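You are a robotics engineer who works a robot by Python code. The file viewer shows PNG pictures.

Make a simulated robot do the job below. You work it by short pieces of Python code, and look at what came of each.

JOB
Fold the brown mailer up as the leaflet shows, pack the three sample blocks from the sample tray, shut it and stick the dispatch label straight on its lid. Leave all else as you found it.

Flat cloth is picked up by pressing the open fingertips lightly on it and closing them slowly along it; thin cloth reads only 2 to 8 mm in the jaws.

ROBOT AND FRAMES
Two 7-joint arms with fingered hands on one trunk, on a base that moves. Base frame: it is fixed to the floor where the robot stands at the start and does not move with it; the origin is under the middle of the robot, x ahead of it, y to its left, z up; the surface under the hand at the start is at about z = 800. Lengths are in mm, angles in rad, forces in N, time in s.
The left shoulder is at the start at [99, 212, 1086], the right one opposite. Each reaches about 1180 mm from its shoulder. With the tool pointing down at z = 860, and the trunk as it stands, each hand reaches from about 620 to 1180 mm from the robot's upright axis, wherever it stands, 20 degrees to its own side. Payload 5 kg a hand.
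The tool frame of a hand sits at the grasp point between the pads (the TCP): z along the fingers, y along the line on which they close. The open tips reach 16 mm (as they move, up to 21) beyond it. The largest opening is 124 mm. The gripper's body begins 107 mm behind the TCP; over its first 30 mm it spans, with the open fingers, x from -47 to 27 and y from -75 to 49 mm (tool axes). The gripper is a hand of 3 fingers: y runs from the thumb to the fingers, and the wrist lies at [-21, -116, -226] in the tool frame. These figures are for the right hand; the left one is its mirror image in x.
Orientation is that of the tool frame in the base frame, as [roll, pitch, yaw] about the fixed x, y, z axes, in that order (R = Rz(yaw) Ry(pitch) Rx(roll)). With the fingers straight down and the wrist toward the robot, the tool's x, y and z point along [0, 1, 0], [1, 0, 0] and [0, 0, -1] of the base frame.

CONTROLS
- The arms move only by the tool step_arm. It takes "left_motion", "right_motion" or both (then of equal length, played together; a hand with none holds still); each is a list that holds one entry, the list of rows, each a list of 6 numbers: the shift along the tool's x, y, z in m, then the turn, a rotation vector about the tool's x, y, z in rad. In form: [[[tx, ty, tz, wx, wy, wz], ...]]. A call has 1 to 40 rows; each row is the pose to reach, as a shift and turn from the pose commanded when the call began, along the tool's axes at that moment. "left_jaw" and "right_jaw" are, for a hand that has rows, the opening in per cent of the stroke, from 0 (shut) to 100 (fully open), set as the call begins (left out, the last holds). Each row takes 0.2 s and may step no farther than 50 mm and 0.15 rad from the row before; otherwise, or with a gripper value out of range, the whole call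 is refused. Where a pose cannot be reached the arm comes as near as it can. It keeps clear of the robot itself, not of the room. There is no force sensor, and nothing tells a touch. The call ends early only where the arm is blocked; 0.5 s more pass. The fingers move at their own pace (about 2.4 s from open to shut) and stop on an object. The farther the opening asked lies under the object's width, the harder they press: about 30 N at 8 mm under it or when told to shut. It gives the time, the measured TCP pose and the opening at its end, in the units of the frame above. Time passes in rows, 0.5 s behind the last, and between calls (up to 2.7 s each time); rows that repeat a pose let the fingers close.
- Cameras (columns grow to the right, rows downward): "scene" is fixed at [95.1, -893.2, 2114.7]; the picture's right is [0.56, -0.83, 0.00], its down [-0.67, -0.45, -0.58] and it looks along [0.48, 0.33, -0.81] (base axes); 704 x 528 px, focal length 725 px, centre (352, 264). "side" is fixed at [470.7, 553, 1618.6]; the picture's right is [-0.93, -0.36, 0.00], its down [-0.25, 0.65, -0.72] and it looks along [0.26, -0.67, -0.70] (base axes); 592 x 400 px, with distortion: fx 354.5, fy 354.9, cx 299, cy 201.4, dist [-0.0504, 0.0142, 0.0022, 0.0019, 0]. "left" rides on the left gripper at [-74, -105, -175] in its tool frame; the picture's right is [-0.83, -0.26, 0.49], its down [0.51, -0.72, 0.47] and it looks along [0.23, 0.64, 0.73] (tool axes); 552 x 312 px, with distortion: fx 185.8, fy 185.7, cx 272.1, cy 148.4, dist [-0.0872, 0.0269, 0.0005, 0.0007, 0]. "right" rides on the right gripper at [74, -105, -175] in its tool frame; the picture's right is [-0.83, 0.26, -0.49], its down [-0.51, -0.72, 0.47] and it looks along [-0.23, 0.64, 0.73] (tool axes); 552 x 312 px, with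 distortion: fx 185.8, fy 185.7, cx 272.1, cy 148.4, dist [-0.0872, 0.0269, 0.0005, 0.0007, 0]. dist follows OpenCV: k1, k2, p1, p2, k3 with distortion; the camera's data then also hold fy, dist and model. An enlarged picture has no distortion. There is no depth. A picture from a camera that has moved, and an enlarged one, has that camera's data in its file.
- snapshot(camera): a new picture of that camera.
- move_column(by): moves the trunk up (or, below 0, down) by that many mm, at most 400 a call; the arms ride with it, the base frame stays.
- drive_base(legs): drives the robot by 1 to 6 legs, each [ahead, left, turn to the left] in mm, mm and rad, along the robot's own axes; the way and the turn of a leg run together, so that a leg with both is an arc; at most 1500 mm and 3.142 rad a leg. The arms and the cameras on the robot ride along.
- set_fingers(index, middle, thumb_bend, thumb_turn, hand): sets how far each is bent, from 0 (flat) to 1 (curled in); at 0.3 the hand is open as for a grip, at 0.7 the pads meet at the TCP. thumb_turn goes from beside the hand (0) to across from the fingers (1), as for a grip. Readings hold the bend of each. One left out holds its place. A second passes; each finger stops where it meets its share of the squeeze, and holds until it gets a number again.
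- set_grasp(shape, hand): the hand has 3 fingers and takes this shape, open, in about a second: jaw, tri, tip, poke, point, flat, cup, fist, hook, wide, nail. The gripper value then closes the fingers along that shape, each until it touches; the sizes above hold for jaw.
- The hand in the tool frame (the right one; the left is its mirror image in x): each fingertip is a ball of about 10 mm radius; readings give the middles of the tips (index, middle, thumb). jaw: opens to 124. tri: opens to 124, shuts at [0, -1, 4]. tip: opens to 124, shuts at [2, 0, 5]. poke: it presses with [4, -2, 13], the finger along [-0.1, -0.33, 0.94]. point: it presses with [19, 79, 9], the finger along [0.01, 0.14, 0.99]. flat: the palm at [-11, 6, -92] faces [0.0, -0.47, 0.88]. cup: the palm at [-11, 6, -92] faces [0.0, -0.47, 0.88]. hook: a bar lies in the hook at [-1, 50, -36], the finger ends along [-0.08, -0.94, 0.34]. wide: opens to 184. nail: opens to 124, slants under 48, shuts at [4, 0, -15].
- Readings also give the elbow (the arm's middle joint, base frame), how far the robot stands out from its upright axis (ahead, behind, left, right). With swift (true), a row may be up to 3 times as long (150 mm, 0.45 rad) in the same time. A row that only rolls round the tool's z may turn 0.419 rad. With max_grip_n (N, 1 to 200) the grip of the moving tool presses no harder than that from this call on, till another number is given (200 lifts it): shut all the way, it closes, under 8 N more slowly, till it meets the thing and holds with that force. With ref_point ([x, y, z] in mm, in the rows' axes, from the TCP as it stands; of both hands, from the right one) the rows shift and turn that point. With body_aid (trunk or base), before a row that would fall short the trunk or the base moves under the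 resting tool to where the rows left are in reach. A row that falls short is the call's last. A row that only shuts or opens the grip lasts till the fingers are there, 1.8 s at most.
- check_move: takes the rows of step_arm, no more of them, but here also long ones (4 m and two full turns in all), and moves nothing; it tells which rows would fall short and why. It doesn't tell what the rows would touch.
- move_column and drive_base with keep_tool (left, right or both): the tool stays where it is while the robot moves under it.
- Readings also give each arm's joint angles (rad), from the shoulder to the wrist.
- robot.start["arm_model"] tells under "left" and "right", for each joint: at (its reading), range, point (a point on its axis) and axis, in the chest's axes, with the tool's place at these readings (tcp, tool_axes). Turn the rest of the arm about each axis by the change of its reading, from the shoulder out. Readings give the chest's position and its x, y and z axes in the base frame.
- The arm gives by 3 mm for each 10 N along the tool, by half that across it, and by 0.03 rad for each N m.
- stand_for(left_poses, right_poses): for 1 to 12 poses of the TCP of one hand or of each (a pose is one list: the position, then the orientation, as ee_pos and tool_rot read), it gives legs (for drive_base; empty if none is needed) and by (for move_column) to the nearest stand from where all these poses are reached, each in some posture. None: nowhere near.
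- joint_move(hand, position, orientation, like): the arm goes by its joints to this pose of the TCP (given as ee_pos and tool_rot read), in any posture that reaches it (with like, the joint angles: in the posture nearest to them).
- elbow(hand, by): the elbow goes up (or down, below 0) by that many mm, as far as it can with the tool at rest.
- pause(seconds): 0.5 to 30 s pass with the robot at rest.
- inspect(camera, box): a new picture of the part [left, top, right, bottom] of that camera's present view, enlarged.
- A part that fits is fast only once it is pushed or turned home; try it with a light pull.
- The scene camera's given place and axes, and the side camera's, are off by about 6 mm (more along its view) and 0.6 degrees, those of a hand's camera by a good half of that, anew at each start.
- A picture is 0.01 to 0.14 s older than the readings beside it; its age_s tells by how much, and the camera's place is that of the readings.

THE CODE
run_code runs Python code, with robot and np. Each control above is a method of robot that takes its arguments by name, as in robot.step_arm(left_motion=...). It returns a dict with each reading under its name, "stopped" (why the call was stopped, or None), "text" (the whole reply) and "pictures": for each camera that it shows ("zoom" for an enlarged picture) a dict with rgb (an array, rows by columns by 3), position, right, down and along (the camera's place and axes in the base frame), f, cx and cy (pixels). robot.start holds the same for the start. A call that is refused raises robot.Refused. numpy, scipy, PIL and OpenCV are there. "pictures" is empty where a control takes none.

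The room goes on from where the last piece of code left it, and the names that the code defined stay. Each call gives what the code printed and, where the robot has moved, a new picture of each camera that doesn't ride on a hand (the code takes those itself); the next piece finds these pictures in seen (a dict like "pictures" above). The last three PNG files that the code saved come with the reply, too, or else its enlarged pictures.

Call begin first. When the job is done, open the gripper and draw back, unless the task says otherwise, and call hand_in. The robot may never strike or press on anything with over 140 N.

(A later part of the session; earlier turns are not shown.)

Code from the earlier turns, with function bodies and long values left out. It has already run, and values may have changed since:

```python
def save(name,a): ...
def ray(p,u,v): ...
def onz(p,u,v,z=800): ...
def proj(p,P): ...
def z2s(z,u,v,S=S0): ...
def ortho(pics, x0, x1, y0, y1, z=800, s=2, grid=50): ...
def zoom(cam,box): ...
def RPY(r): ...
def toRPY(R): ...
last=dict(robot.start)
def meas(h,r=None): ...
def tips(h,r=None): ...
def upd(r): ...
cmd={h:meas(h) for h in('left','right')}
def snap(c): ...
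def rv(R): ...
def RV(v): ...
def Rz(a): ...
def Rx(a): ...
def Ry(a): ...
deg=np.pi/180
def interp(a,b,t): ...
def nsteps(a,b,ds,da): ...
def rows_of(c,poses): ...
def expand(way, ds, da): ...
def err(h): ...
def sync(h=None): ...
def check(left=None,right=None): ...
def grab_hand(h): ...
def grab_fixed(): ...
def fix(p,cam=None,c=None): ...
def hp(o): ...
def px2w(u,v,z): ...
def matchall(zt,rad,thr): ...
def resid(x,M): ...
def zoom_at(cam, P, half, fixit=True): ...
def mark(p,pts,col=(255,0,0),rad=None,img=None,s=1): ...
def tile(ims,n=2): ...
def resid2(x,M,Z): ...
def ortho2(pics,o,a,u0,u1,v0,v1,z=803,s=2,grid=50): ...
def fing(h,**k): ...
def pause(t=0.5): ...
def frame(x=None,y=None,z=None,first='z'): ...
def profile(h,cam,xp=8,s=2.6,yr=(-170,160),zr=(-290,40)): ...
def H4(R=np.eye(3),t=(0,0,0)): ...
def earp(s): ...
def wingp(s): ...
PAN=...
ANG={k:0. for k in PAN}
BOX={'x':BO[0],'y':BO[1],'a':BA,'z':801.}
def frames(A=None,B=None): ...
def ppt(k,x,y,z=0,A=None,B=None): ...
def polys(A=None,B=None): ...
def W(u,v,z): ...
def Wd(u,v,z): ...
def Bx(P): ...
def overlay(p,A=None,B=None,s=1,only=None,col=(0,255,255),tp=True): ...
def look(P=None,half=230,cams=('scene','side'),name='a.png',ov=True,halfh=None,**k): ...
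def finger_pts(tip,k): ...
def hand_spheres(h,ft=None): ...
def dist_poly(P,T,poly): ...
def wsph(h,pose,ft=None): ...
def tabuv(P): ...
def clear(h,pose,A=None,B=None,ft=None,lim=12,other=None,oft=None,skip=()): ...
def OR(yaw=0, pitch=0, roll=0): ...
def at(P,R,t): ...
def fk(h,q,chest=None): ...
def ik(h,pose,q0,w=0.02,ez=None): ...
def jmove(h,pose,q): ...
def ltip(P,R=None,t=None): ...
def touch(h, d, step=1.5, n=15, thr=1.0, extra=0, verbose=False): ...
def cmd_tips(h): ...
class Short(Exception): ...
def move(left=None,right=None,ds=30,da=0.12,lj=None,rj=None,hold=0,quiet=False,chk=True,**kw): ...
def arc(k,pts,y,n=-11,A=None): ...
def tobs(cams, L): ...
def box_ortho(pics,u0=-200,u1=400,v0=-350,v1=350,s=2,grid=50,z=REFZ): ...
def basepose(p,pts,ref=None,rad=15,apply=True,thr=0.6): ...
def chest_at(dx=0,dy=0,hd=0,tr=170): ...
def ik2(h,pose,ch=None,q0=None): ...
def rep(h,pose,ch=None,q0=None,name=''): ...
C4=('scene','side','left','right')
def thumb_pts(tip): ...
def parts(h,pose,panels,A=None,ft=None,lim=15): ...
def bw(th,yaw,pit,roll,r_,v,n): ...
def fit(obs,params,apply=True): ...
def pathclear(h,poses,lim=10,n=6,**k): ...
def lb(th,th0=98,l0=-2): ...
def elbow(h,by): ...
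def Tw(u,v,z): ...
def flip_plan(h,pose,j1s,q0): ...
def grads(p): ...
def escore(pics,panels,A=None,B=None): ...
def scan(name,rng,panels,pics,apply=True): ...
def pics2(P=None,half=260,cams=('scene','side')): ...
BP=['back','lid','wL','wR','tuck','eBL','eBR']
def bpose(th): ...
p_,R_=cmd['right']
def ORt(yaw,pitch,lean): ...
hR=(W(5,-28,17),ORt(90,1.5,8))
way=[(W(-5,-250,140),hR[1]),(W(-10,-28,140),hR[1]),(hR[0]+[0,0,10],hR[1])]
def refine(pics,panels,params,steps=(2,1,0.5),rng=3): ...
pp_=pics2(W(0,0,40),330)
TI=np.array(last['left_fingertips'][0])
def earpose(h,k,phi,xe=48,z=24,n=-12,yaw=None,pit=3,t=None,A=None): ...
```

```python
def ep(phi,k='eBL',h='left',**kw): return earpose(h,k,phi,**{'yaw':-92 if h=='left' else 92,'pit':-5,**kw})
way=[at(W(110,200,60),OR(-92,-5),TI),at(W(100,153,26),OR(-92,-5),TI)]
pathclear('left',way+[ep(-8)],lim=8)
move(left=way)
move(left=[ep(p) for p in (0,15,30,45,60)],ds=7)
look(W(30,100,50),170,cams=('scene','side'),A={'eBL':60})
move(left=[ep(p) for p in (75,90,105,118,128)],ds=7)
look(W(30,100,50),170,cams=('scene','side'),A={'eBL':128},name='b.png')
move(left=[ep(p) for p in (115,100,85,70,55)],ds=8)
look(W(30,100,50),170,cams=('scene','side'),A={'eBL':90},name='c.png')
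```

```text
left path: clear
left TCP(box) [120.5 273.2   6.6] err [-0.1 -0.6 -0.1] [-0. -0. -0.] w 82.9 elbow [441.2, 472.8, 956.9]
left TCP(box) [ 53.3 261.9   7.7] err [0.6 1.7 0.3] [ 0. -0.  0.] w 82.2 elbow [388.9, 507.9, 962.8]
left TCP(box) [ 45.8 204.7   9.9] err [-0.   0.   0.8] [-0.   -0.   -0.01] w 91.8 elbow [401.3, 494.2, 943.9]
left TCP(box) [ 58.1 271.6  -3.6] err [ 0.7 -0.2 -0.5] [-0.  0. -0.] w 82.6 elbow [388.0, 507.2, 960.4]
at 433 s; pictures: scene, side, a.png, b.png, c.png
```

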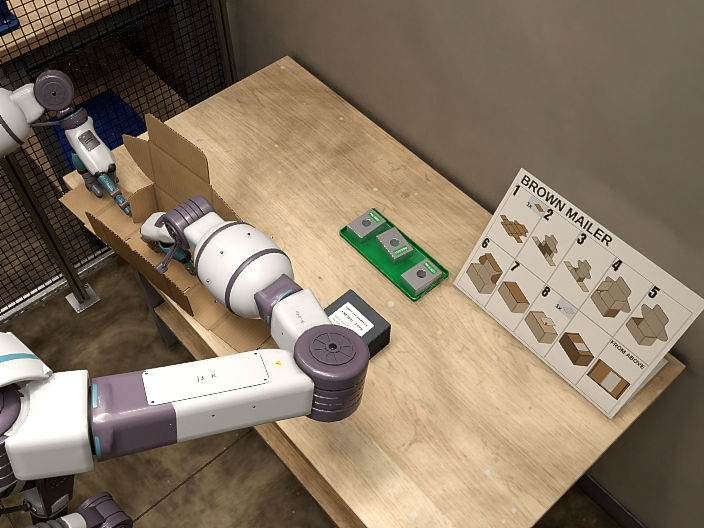

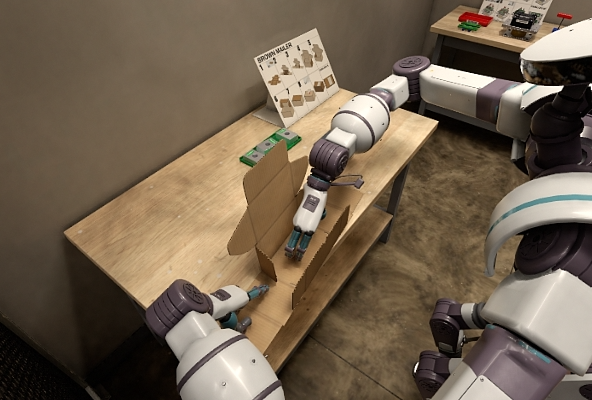

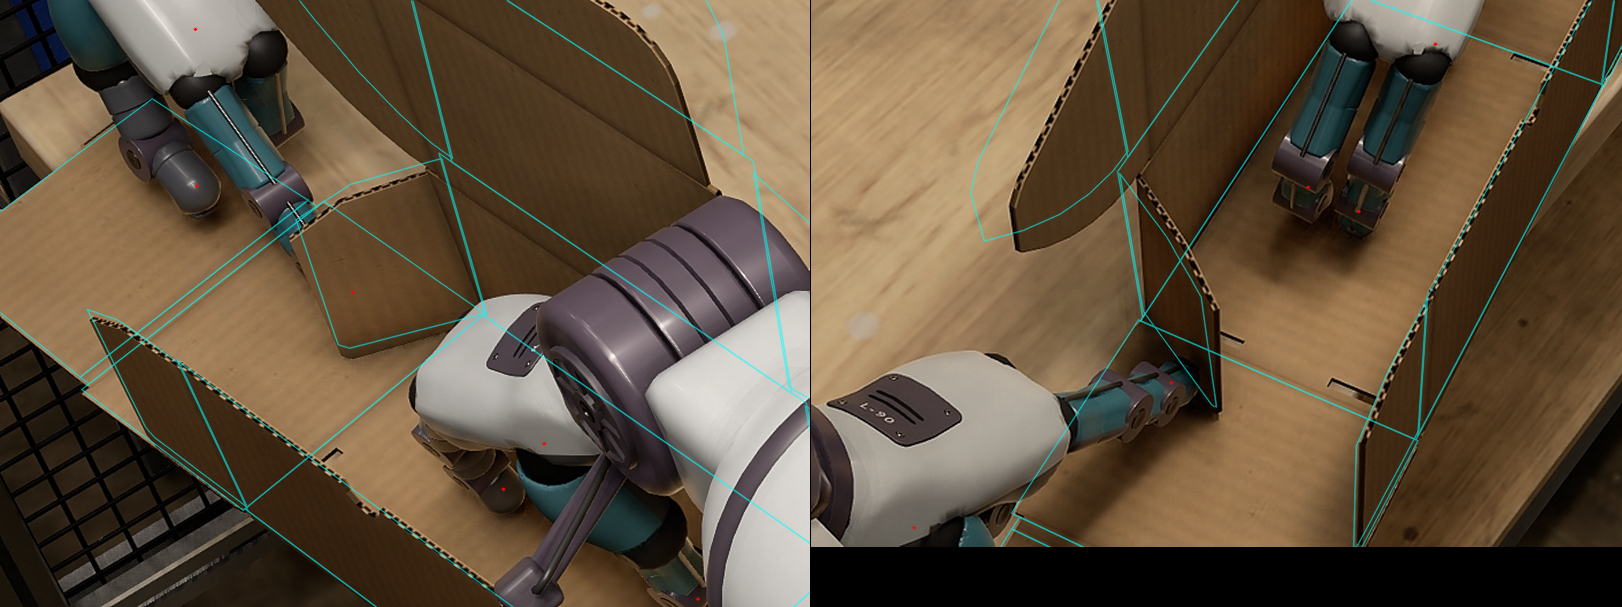

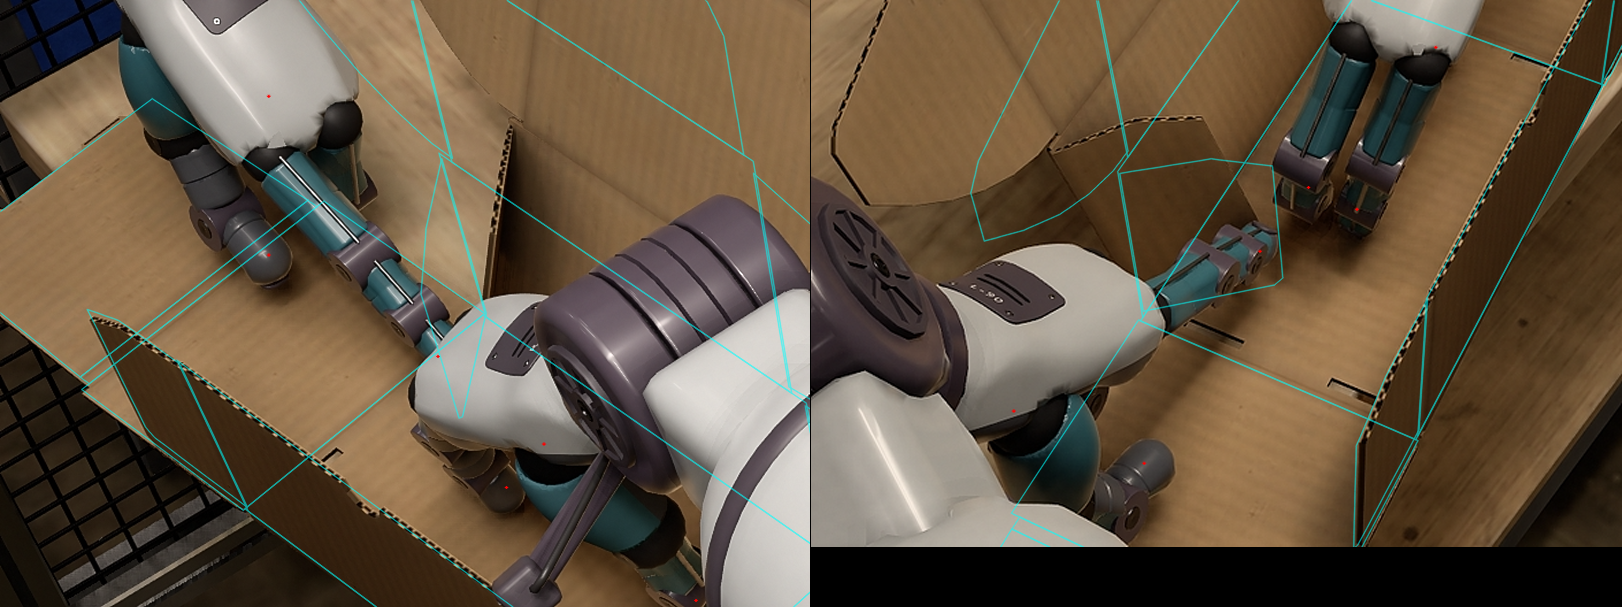

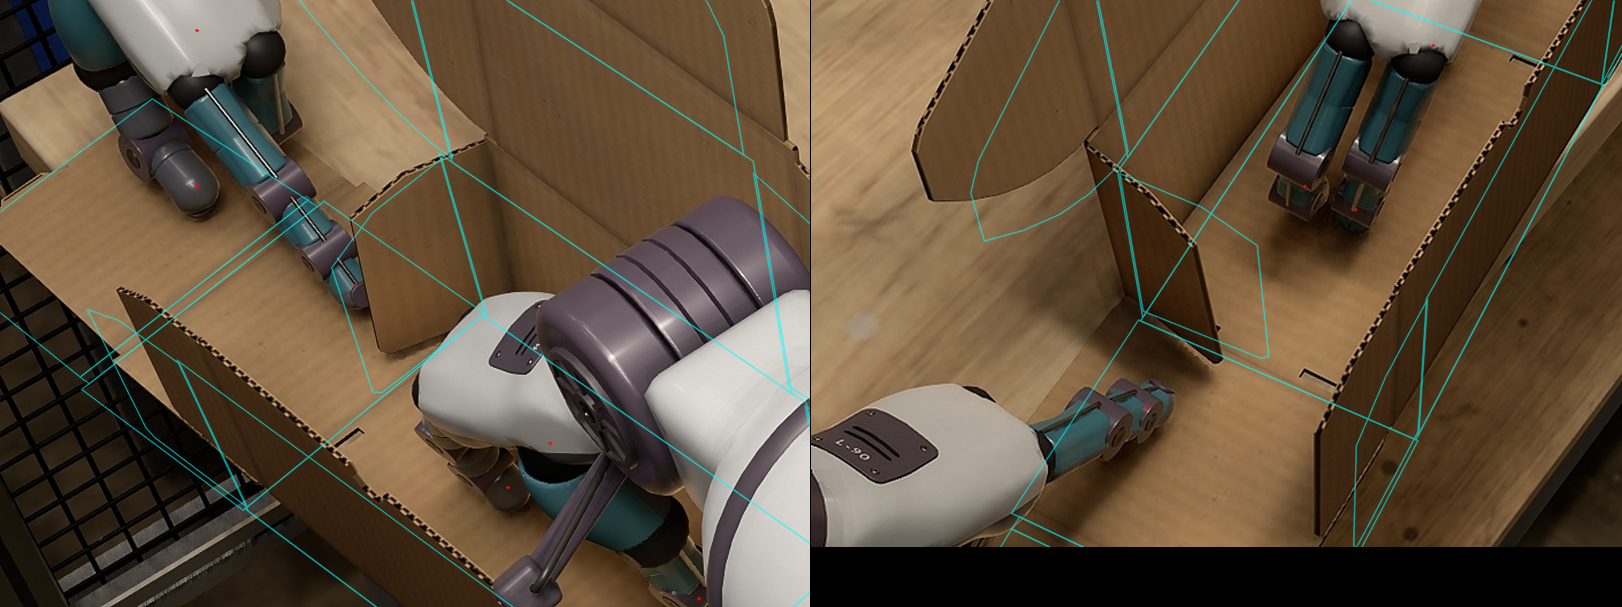

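```python
move(left=[at(W(30,215,50),OR(-92,-5),TI)],ds=15)
look(W(0,0,60),300,cams=C4,halfh=200,ov=False)
print(last['right_fingertips'],err('right'),last['left_fingertips'])
```

```text
left TCP(box) [ 50.  335.1  31.8] err [-0.6 -0.7  1.1] [-0. -0. -0.] w 82.4 elbow [373.1, 531.9, 993.0]
[[7.9, 50.7, 6.2], [-16.1, 52.3, 4.5], [0.0, -52.3, 4.3]] (array([ 2.98, -0.44, 11.  ]), array([-0.01, -0.  , -0.  ])) [[-16.3, 118.6, -30.3], [13.7, -9.6, -69.3], [-24.7, 21.9, -22.7]]
at 434 s; pictures: scene, side, a.png
```

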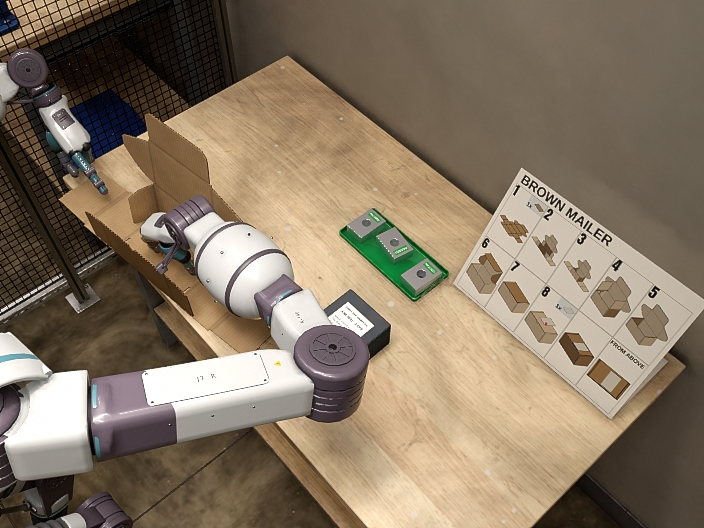

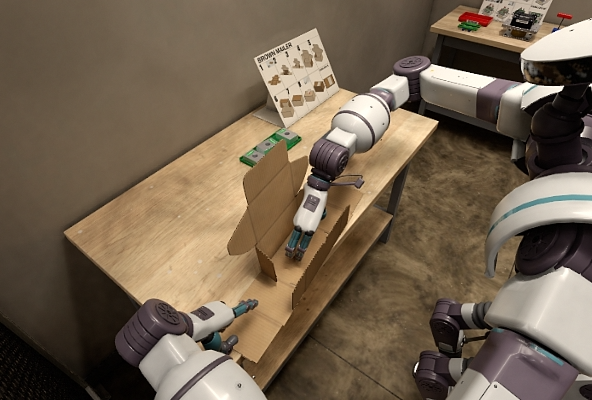

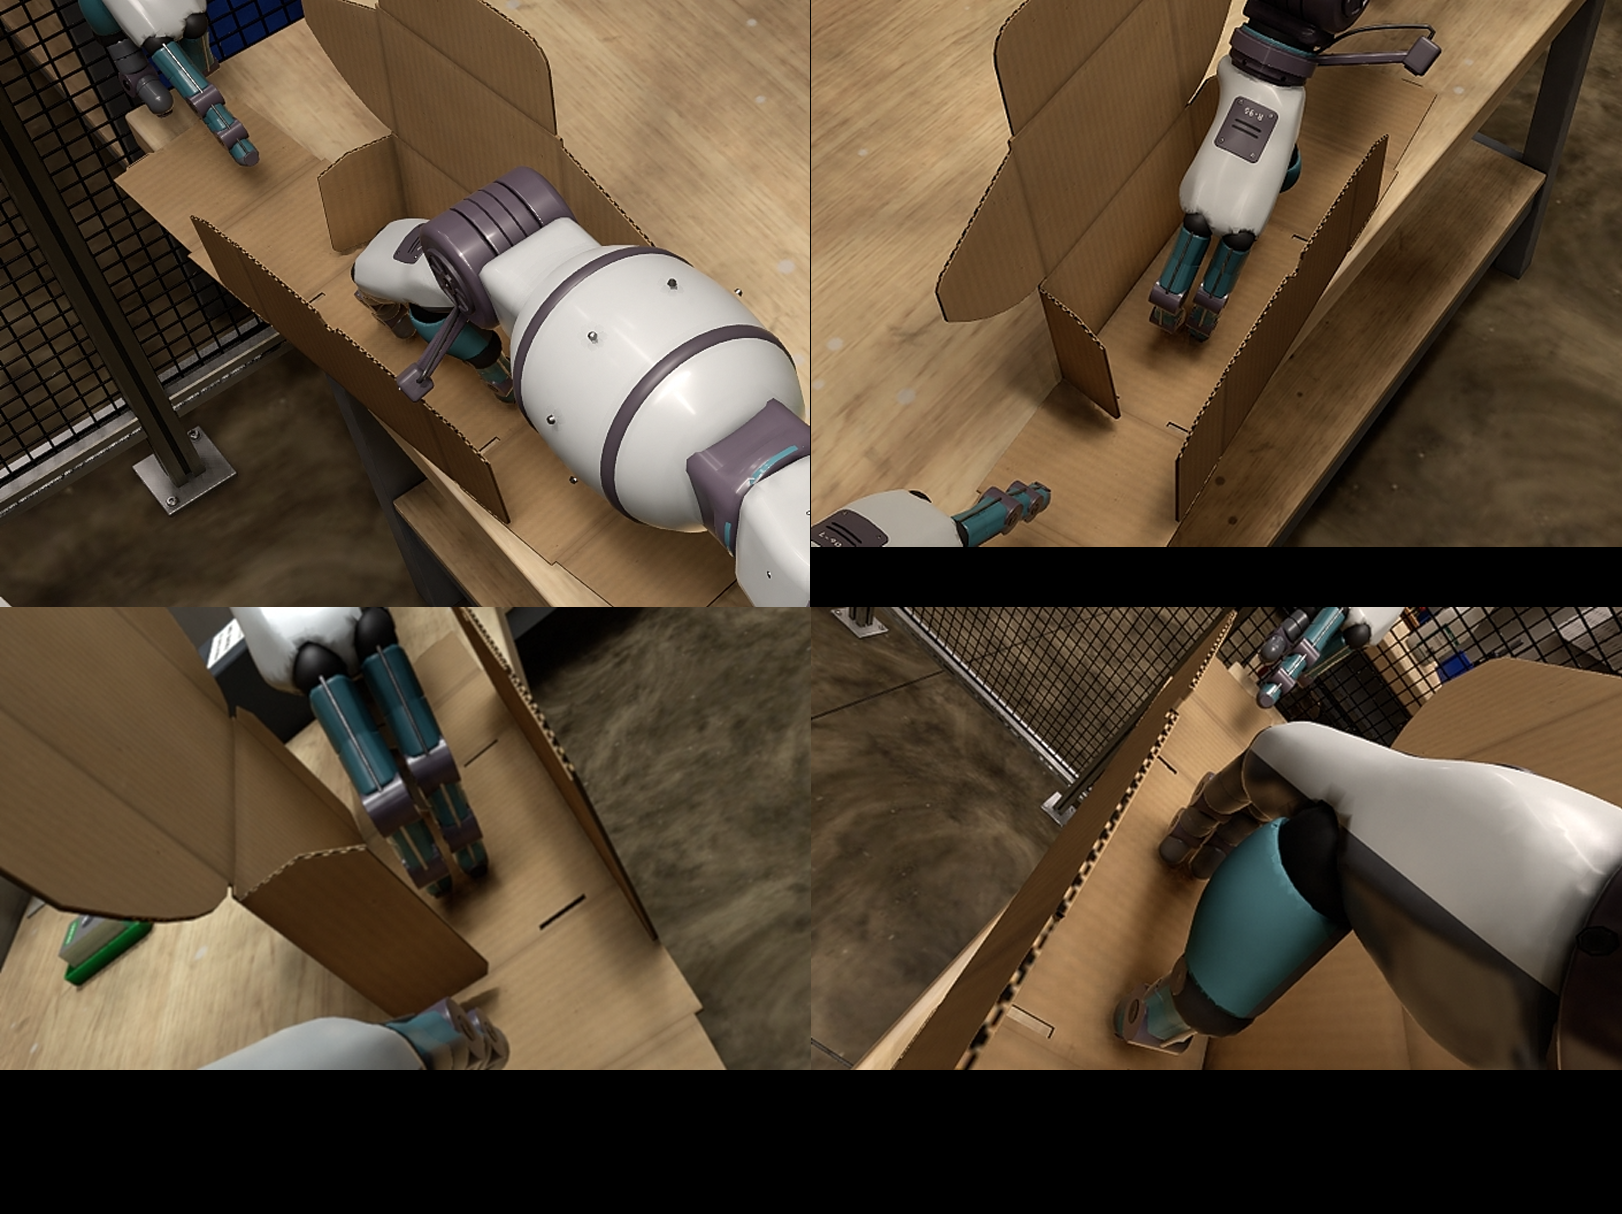

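```python
ANG.update(back=83,eBL=75); BOX['a']-=0.07
ob=tobs(C4,[('iL',102,61,116,180),('oL',104,68,188,257),('eFL',63,35,192,217),('eFR',63,-35,490,462),('eFR',61,46,508,522),('oR',104,-68,551,564),('eBL',63,-35,318,178),('eBL',62,46,333,251),('lid',130,-98,562,138),
('eFL',63,35,1177,459),('eFL',61,-46,1177,521),('eFR',63,-35,1386,135),('iR',102,-61,1436,95),('eBL',63,-35,1104,348),('eBL',62,46,1118,418),('wL',94,8,946,321),('wL',94,-20,937,292),('lid',130,98,1011,140),('back',103,106,1041,286),
('base',-35,102,562,912),('eBL',63,-35,365,848),('eBL',62,46,487,968),('oL',104,68,702,1006),('base',-35,-102,1032,1018)])
fit(ob,['x','y','a','back','lid','eBL','front'])
print(tabuv(W(0,0,0)))
look(W(0,60,60),220,cams=('scene','side'))
```

```text
{'x': 682.184, 'y': -26.832, 'a': -0.144, 'back': 84.901, 'lid': -2.547, 'eBL': 75.012, 'front': 89.625} res [2. 2. 4. 1. 0. 0. 2. 2. 1. 2. 1. 2. 0. 1. 1. 2. 0. 3. 2. 1. 6. 2. 2. 4.]
[[-85.95 -42.06]]
at 434 s; pictures: a.png
```

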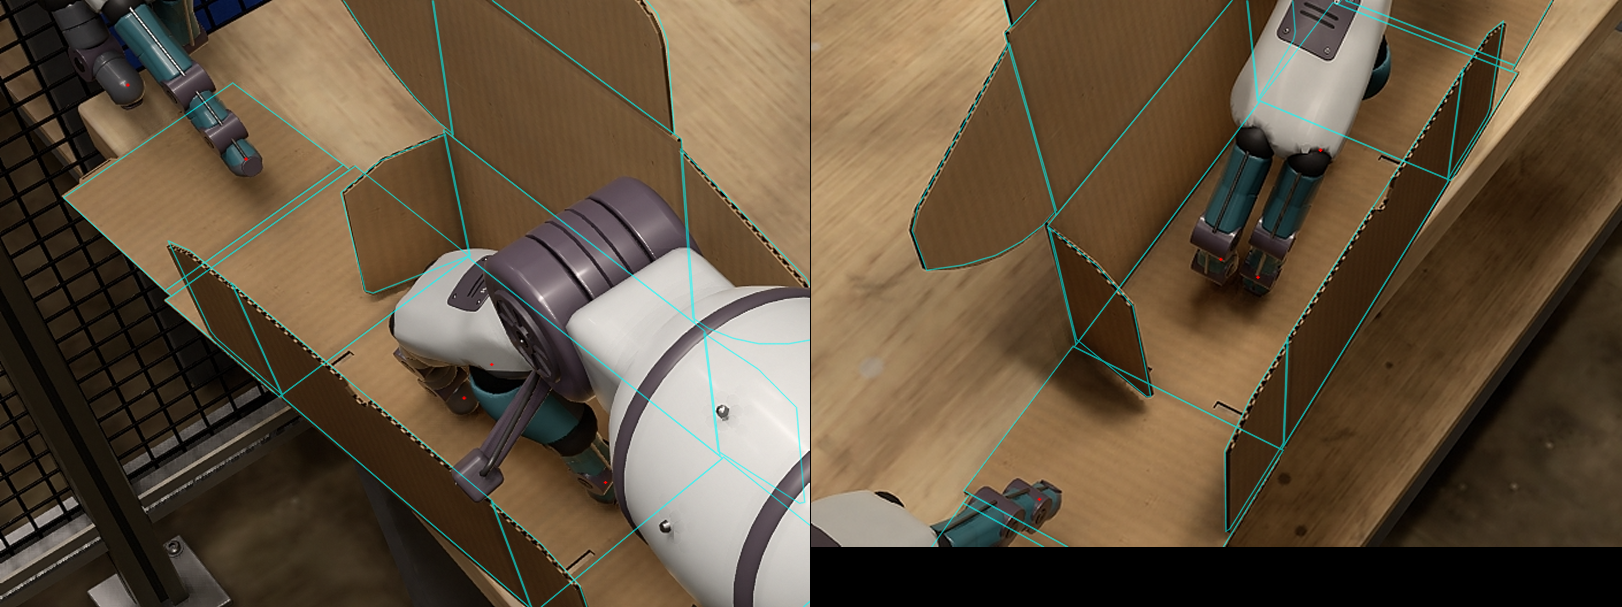

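```python
move(left=[at(W(110,235,100),OR(-90,5),TI)])
upd(robot.set_grasp(shape='flat',hand='left'));pause(4); print(last['left_fingertips'],last['left_bend'])
fing('left',thumb_bend=0.6,thumb_turn=0);pause(2.5); print(last['left_fingertips'],last['left_bend'])
```

```text
left TCP(box) [127.4 350.5  60.9] err [ 0.9 -0.9  1. ] [ 0. -0. -0.] w 82.4 elbow [469.4, 468.6, 978.9]
[[-16.3, 118.6, -30.3], [14.5, 130.9, -23.5], [-51.4, 69.8, -57.9]] [0.0, 0.0, 0.71, 0.0]
[[-16.3, 118.6, -30.3], [14.5, 130.9, -23.5], [-123.4, 2.3, -87.6]] [0.0, 0.0, 0.38, 0.1]
at 444 s; pictures: scene, side
```

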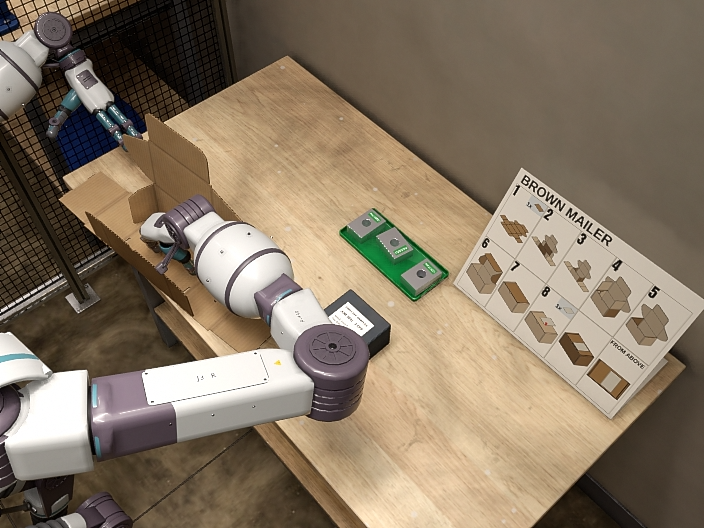

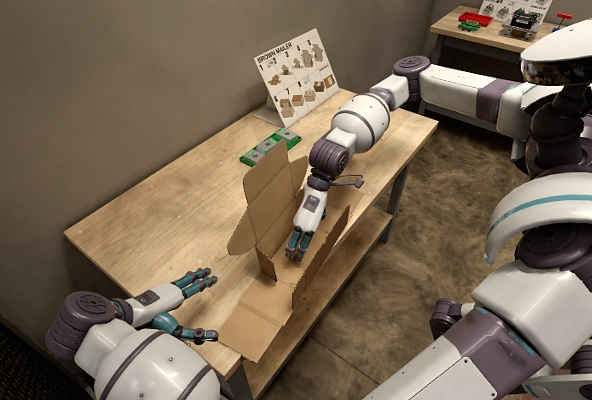

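```python
fing('left',thumb_bend=0.9,thumb_turn=0);pause(3); print(last['left_fingertips'],last['left_bend'])
def solve_ear(h,pose,k,A=None,part='thumb'):
    C,Rr,N=wsph(h,pose); m=np.array([n.startswith(part) for n in N]); best=None
    for phi in np.arange(170,0,-1.):
        d=(dist_poly(C[m],frames({**(A or {}),k:phi})[k],PAN[k][3])-Rr[m]-1.2).min()
        if d<0: return phi
TI=np.array(last['left_fingertips'][0]); TT=np.array(last['left_fingertips'][2])
for v in (60,40,25,15,5,-5,-15):
    ps=at(W(83,v,36),OR(-90,22),TI); phi=solve_ear('left',ps,'eBL',{'back':87})
    print(v,Bx(ps[0]+ps[1]@TT).round(),phi,parts('left',ps,['back','wL','lid','oL','iL'],A={'back':87},lim=8),clear('left',ps,skip=list(PAN),other=cmd['right']))
```

```text
[[-16.3, 118.6, -30.3], [14.5, 130.9, -23.5], [-70.1, 42.8, -59.1]] [0.0, 0.0, 0.95, 0.18]
60 [ 29. 141.  34.] 59.0 {'back:index1': 6, 'back:index2': 4, 'back:index3': 3} 
40 [ 29. 121.  34.] 83.0 {'back:index1': 6, 'back:index2': 4, 'back:index3': 3} 
25 [ 29. 106.  34.] 104.0 {'back:index1': 6, 'back:index2': 4, 'back:index3': 3} 
15 [29. 96. 34.] 118.0 {'back:index1': 6, 'back:index2': 4, 'back:index3': 3} 
5 [29. 86. 34.] 130.0 {'back:index1': 6, 'back:index2': 4, 'back:index3': 3} HAND:thumb3-middle2:36
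-5 [29. 76. 34.] 139.0 {'back:index1': 6, 'back:index2': 4, 'back:index3': 3} HAND:thumb3-middle2:27
-15 [29. 66. 34.] 146.0 {'back:index1': 6, 'back:index2': 4, 'back:index3': 3, 'back:palm': 8} HAND:thumb3-middle2:17
at 448 s; pictures: scene, side
```

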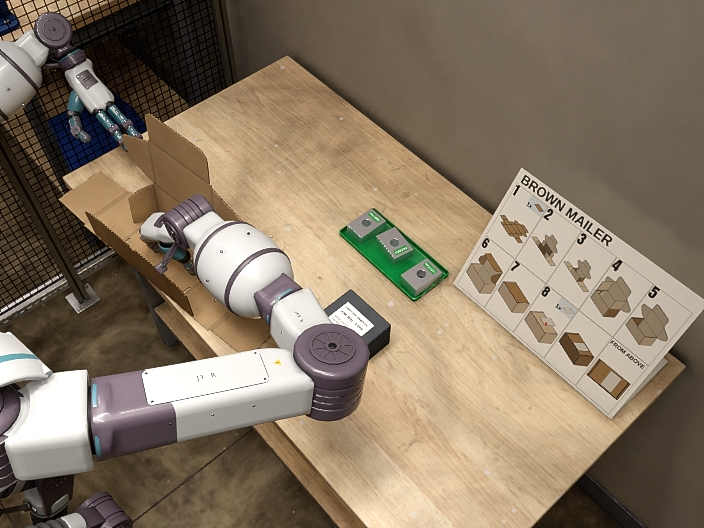

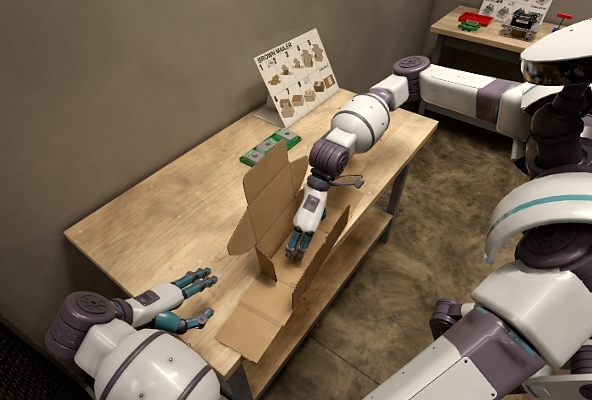

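```python
Re=OR(-90,22)
way=[at(W(100,200,55),Re,TI),at(W(90,110,50),Re,TI),at(W(83,65,50),Re,TI)]
pathclear('left',way,lim=4); move(left=way)
move(left=[at(W(82,5,48),Re,TI)],ds=7); print(last['left_fingertips'])
look(W(30,90,50),170,cams=('scene','side'),A={'eBL':130,'back':87})
move(left=[at(W(84,70,48),Re,TI)],ds=8)
pp_=pics2(W(30,90,50),170); refine(pp_,['back','lid','wL'],['back'],steps=(1,0.5)); print(scan('eBL',np.arange(60,120,1.),['eBL'],pp_))
look(W(30,90,50),170,cams=('scene','side'),name='b.png')
```

```text
left path: ['2.0.7 back:index3:3', '2.0.8 back:index3:2 eBL:index2:4', '2.1.0 back:index3:1 eBL:index2:3']
left TCP(box) [ 98.8 163.7 -22.9] err [-0.5  0.2 -0.4] [ 0.01 -0.    0.  ] w 82.3 elbow [428.3, 417.5, 889.9]
left TCP(box) [ 99.  102.9 -24.3] err [ 0.6 -0.8  0.2] [ 0.  0. -0.] w 85.2 elbow [435.1, 398.3, 872.4]
[[-16.3, 118.6, -30.3], [14.5, 130.9, -23.5], [-68.8, 39.0, -58.4]]
left TCP(box) [ 99.3 168.7 -23.9] err [-0.9  0.2  0.6] [ 0.  0. -0.] w 80.9 elbow [428.1, 415.8, 887.8]
{'back': 88.901}
(89.0, np.float64(3.04))
at 455 s; pictures: scene, side, a.png, b.png
```

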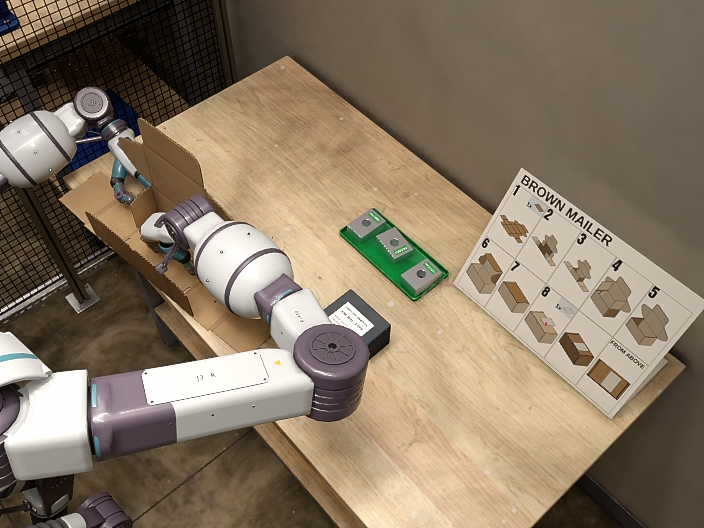

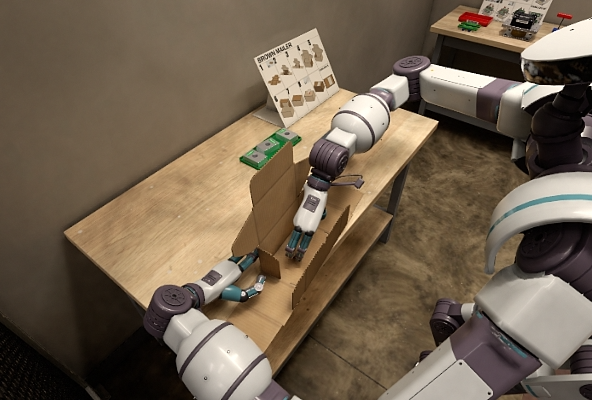

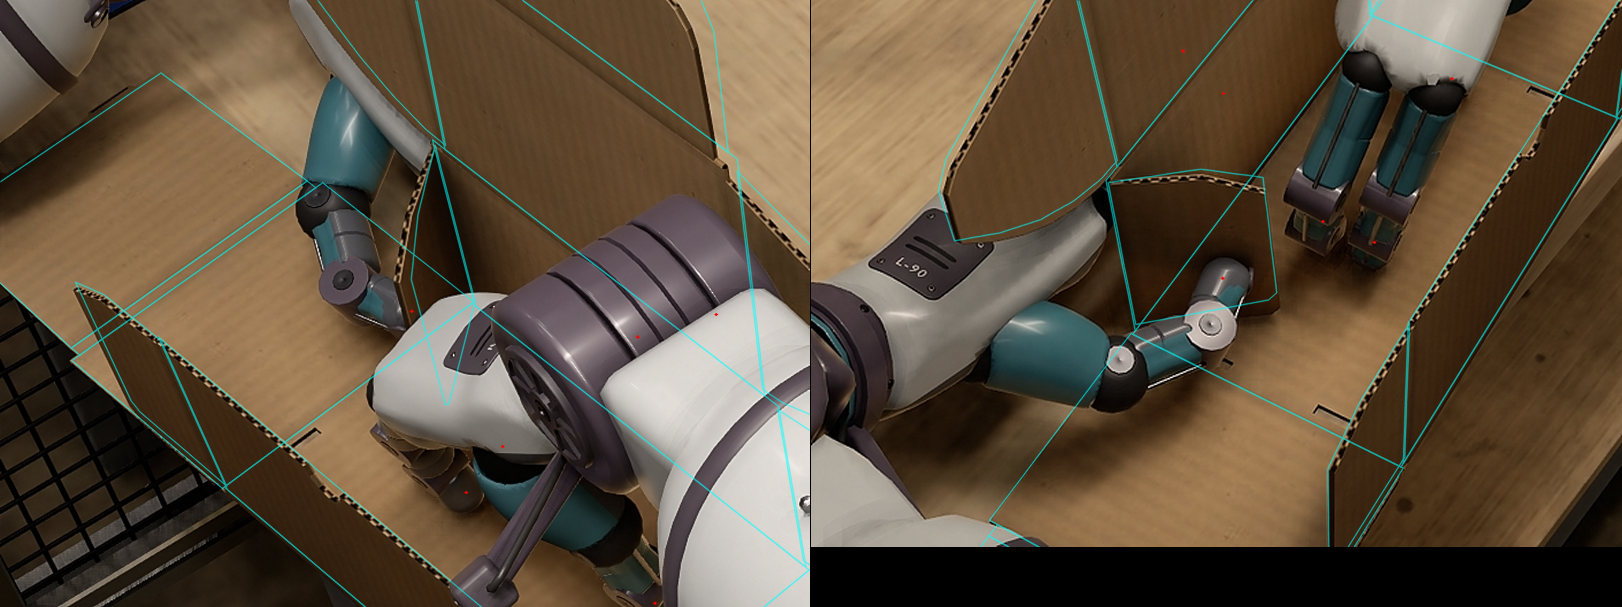

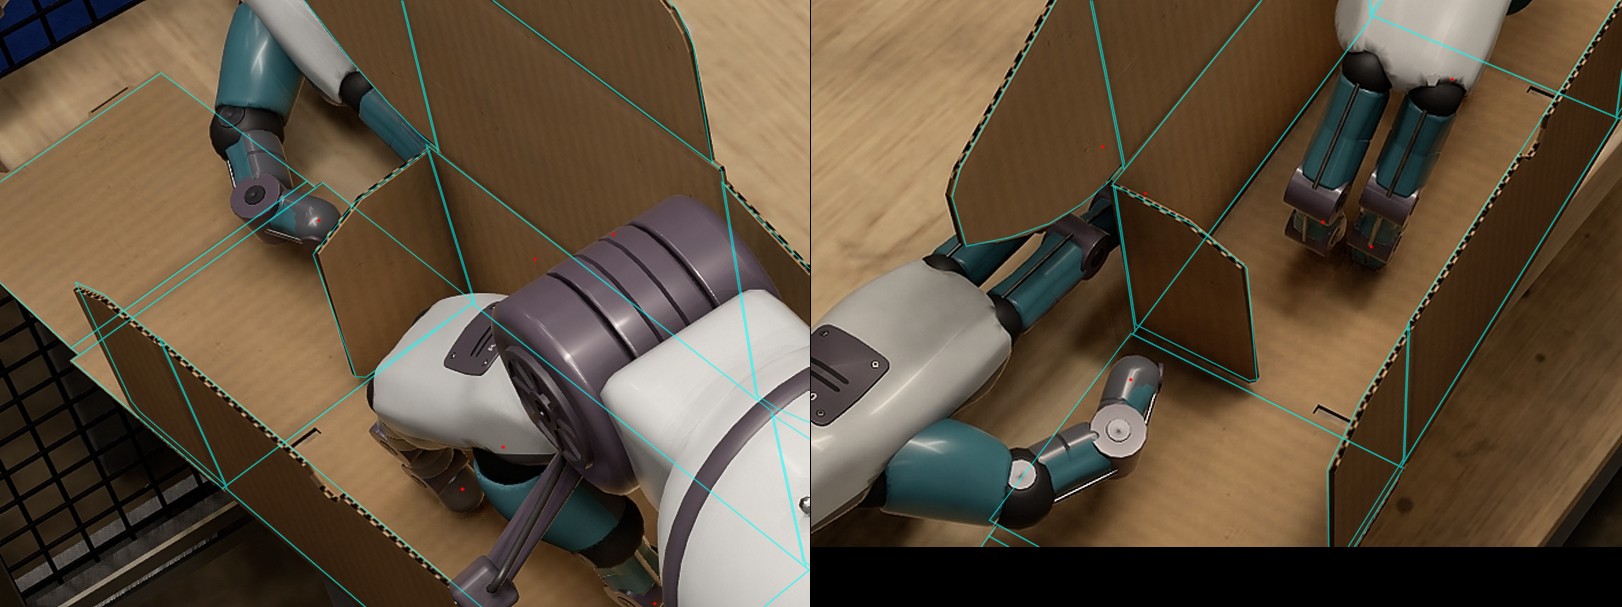

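```python
move(left=[at(W(82,30,48),Re,TI),at(W(82,2,48),Re,TI),at(W(84,70,48),Re,TI)],ds=8,quiet=True)
pp_=pics2(W(30,90,50),170); refine(pp_,['back','lid','wL'],['back'],steps=(1,0.5)); print(scan('eBL',np.arange(60,120,1.),['eBL'],pp_))
move(left=[at(W(95,215,60),Re,TI),at(W(30,225,190),OR(-75,5),TI)])
upd(robot.set_grasp(shape='jaw',hand='left')); move(left=cmd['left'],lj=28,hold=12); print(last['left_fingertips'])
TJ=np.array(last['left_fingertips'][0])
def fe(phi,h='left',yaw=25,xe=41,z=50):
    k='eFL' if h=='left' else 'eFR'; return earpose(h,k,phi,xe=xe,z=z,n=-11.5,yaw=yaw if h=='left' else -yaw,pit=-6)
for phi in (-15,0,45,90,110,130): print(phi,parts('left',fe(phi),['eFL','front','eBL'],A={'eFL':max(phi,0)},lim=10),clear('left',fe(phi),skip=list(PAN),other=cmd['right']))
ps=fe(-20); way=[(W(-90,190,190),OR(-20,-6)),(ps[0]+[0,0,90],ps[1]),ps]+[fe(p) for p in (0,45,90,130)]
print(check(left=way)[:300])
```

```text
{'back': 88.901}
(90.0, np.float64(3.06))
left TCP(box) [ 15.4 341.5 148.2] err [-0.4  0.7 -1.3] [ 0.   -0.01 -0.  ] w 81.4 elbow [344.6, 561.8, 1030.1]
left TCP(box) [ 15.4 341.4 148.4] err [-0.4  0.6 -1.1] [-0.   -0.01 -0.  ] w 36.6 elbow [344.6, 561.8, 1030.1]
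[[-8.2, 28.0, 4.8], [15.1, 27.1, 5.0], [0.0, -28.1, 2.5]]
-15 {'eFL:index1': -6, 'eFL:index2': -6, 'eFL:index3': 3, 'eFL:middle1': 2, 'eFL:middle2': 1, 'eFL:middle3': 9} 
0 {'eFL:index1': -8, 'eFL:index2': -13, 'eFL:index3': -7, 'eFL:middle1': 1, 'eFL:middle2': -4, 'eFL:middle3': 0} 
45 {'eFL:index1': -3, 'eFL:index2': -5, 'eFL:index3': -3} 
90 {'eFL:index1': 8, 'eFL:index2': 3, 'eFL:index3': 0, 'eFL:thumb3': 2, 'front:thumb3': 2} 
110 {'eFL:index2': 5, 'eFL:index3': 0, 'front:thumb2': 9, 'front:thumb3': 0, 'eBL:index1': 7, 'eBL:index2': 6} 
130 {'eFL:index2': 6, 'eFL:index3': 0, 'eFL:middle3': 9, 'front:thumb3': 4} 
left hand would fall short: row 2, 3, 4, 5, 6, 7 (row 2: joint 4 at its end (1 is at the shoulder); short by 71.0 mm and 0.75 rad; another posture of the arm reaches the last pose; with body_aid the robot looks for a place from which the rows are in reach)
left fingertips at the last pose, as now be
at 468 s; pictures: scene, side, 637_zoom.png, 638_zoom.png
```

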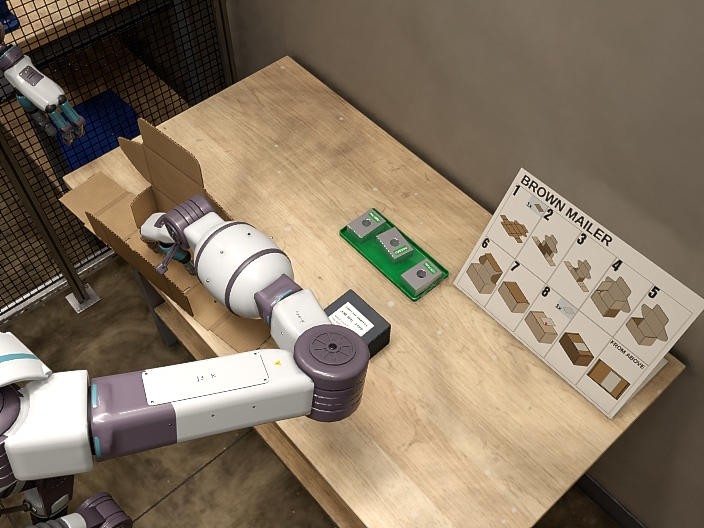

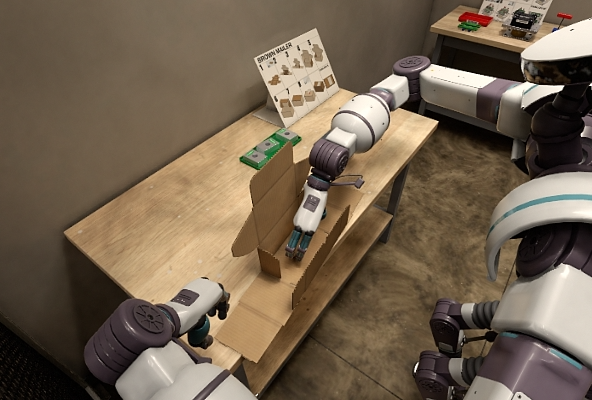

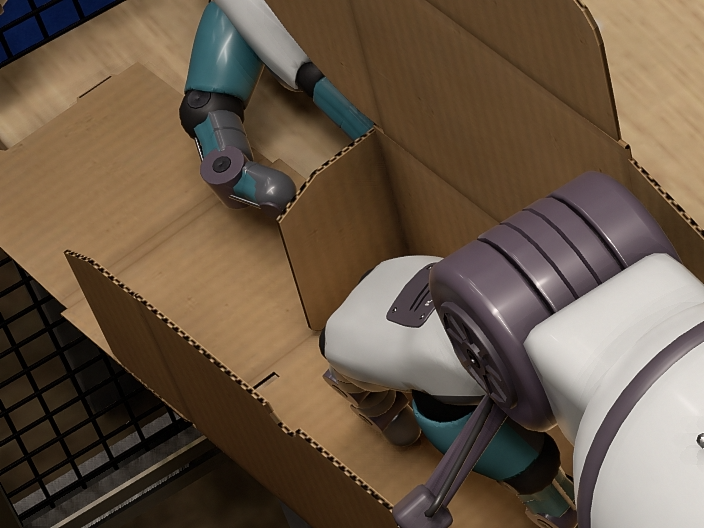

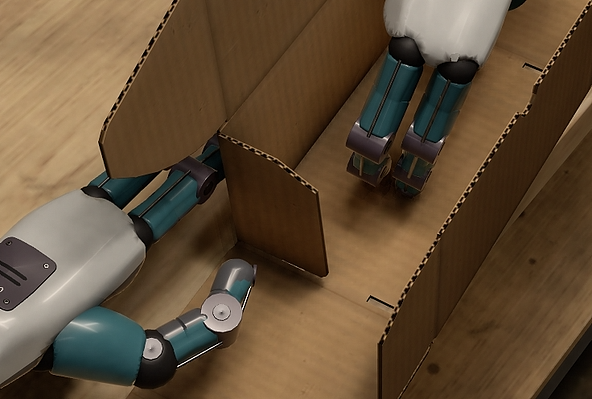

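```python
p_,R_=cmd['right']; move(right=(p_+[0,0,25],R_),ds=8)
def drive(a,l,t,keep='both'):
    r=upd(robot.drive_base(legs=[[a,l,t]],keep_tool=keep) if keep else robot.drive_base(legs=[[a,l,t]])); print(r['stopped'],r['robot x, y, heading'],err('left')[0],err('right')[0]); resync()
def resync():
    for h in cmd:
        p,R=meas(h); ft=np.array(last[h+'_fingertips']); d=(cmd_tips(h)-(p+ft@R.T)).mean(0); cmd[h]=(p+d,R)
drive(-140,0,0)
pp_=pics2(W(0,0,40),330); refine(pp_,['iL','oL','oR','iR','front','eFL','eFR'],['x','y','a'],steps=(1,0.5))
hR=(W(5,-28,17),ORt(90,1.5,8))
move(right=[(hR[0]+[0,0,10],hR[1])]); move(right=[(hR[0]+[0,0,-9],hR[1])],ds=4)
def fe(phi,h='left',yaw=25,xe=41,z=52,pit=18):
    k='eFL' if h=='left' else 'eFR'; return earpose(h,k,phi,xe=xe,z=z,n=-11.5,yaw=yaw if h=='left' else -yaw,pit=pit)
for phi in (-15,0,45,90,110,130): print(phi,parts('left',fe(phi),['eFL','front','eBL'],A={'eFL':max(phi,0)},lim=10),clear('left',fe(phi),skip=list(PAN),other=cmd['right']))
ps=fe(-20); way=[(W(-110,220,170),OR(-20,5)),(ps[0]+Wd(-15,10,80),ps[1]),ps]+[fe(p) for p in (0,45,90,130)]
print(check(left=way)[:300])
```

```text
right TCP(box) [  5.  -29.   33.1] err [ 2.4 -0.8  0.1] [-0. -0.  0.] w 82.2 elbow [515.6, -591.8, 1113.1]
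None [-36.4, -48.9, -0.117] [ 1.15  0.54 -1.38] [ 3.58 -0.74  0.4 ]
{'x': 681.184, 'y': -26.832, 'a': -0.146}
right TCP(box) [  5.6 -28.8  26.9] err [ 0.4 -0.8 -0.1] [0. 0. 0.] w 83.9 elbow [405.0, -536.9, 1111.7]
right TCP(box) [  3.8 -27.1  20. ] err [-1.1  1.1 12. ] [-0.01  0.    0.  ] w 83.4 elbow [404.7, -531.9, 1106.7]
-15 {'eFL:index2': 10, 'eFL:index3': 10} 
0 {'eFL:index1': 3, 'eFL:index2': -1, 'eFL:index3': -1, 'eFL:middle2': 6, 'eFL:middle3': 6} 
45 {'eFL:index1': 2, 'eFL:index2': 0, 'eFL:index3': 0} 
90 {'eFL:index1': -2, 'eFL:index2': -2, 'eFL:index3': 0, 'eFL:thumb3': 1, 'front:thumb3': 0} 
110 {'eFL:index1': -3, 'eFL:index2': -3, 'eFL:index3': 0, 'eFL:thumb3': 10, 'front:thumb3': -1} 
130 {'eFL:index1': -4, 'eFL:index2': -4, 'eFL:index3': 0, 'eFL:middle3': 9, 'front:thumb3': 3} 
left hand would fall short: row 2 (row 2: joint 4 at its end (1 is at the shoulder); short by 30.0 mm and 0.279 rad; another posture of the arm reaches the last pose; with body_aid the robot looks for a place from which the rows are in reach)
left fingertips at the last pose, as now bent (base frame
at 474 s; pictures: scene, side, 651_zoom.png, 652_zoom.png
```

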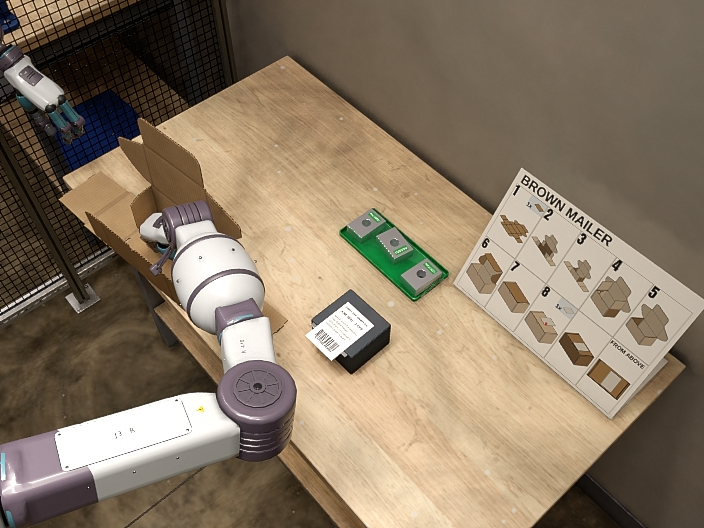

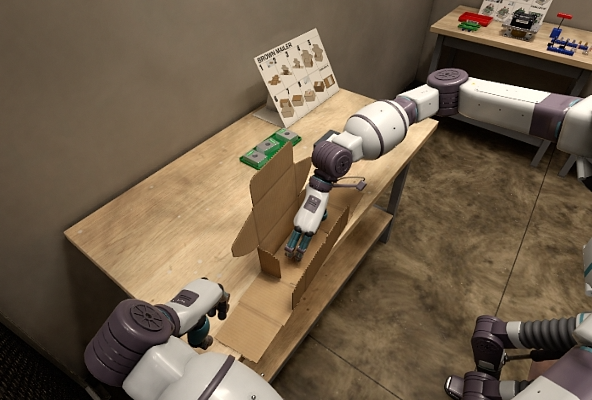

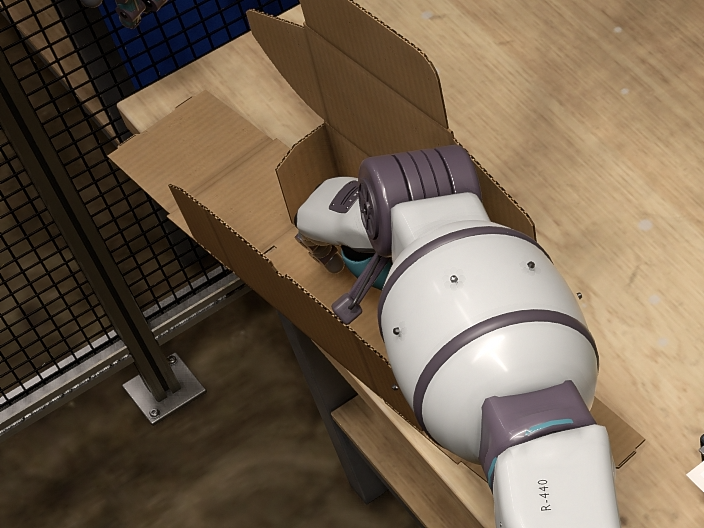

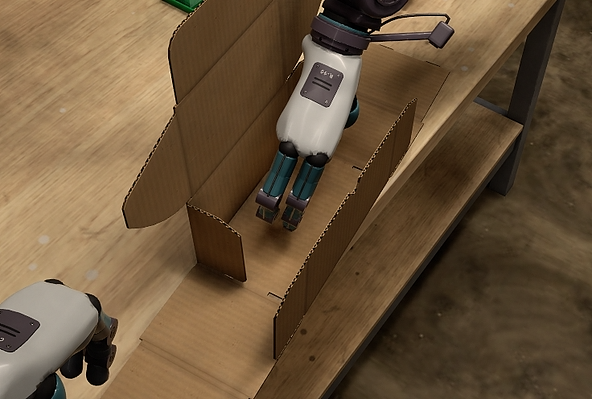

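```python
def fe2(phi,h='left'): return fe(phi,h,yaw=np.interp(phi,[0,90],[5,25]),pit=np.interp(phi,[0,90],[16,4]),z=np.interp(phi,[0,90],[45,52]))
for phi in (-15,0,20,45,70,90,110,130): print(phi,parts('left',fe2(phi),['eFL','front','eBL'],A={'eFL':max(phi,0)},lim=6),clear('left',fe2(phi),skip=list(PAN),other=cmd['right']))
ps=fe2(-20); way=[(W(-80,260,140),OR(-30,5)),(ps[0]+Wd(-5,70,10),ps[1]),ps]
pathclear('left',way,lim=8)
move(left=way)
move(left=[fe2(p) for p in (0,15,30,45,60,75,90,105,118,130)],ds=7)
look(W(-30,90,50),170,cams=('scene','side','right'),A={'eFL':130},halfh=120)
move(left=[fe2(p) for p in (115,100,85,70,55)],ds=8)
pp_=pics2(W(-30,90,50),170,cams=('scene','side','right')); refine(pp_,['front','eFR'],['front'],steps=(1,0.5)); print(scan('eFL',np.arange(60,120,1.),['eFL'],pp_))
look(W(-30,90,50),170,cams=('scene','side','right'),name='b.png',halfh=120)
```

```text
-15 {} 
0 {'eFL:index1': 1, 'eFL:index2': -2, 'eFL:index3': -2, 'eFL:middle1': 0, 'eFL:middle2': -4, 'eFL:middle3': -3} 
20 {'eFL:index1': -1, 'eFL:index2': -2, 'eFL:index3': -2, 'eFL:middle2': 5} 
45 {'eFL:index1': -1, 'eFL:index2': -2, 'eFL:index3': -2} 
70 {'eFL:index1': 1, 'eFL:index2': 0, 'eFL:index3': 0} 
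90 {'eFL:index1': 4, 'eFL:index2': 2, 'eFL:index3': 0, 'eFL:thumb3': 3, 'front:thumb3': 2} 
110 {'eFL:index2': 3, 'eFL:index3': 0, 'front:thumb3': 1} 
130 {'eFL:index2': 4, 'eFL:index3': 0, 'front:thumb3': 4} 
left path: clear
left TCP(box) [-120.2  146.4   43.5] err [1.  1.  0.5] [ 0. -0.  0.] w 36.6 elbow [138.0, 458.4, 843.8]
left TCP(box) [-57.9  84.4  57.4] err [-0.   1.5  1. ] [-0.01 -0.01  0.02] w 35.9 elbow [279.0, 321.9, 806.7]
left TCP(box) [-67.7 137.8  52.9] err [ 0.  -1.1  1.6] [ 0.01 -0.   -0.  ] w 35.9 elbow [228.1, 392.5, 821.2]
{'front': 88.625}
(101.0, np.float64(1.26))
at 485 s; pictures: scene, side, a.png, b.png
```

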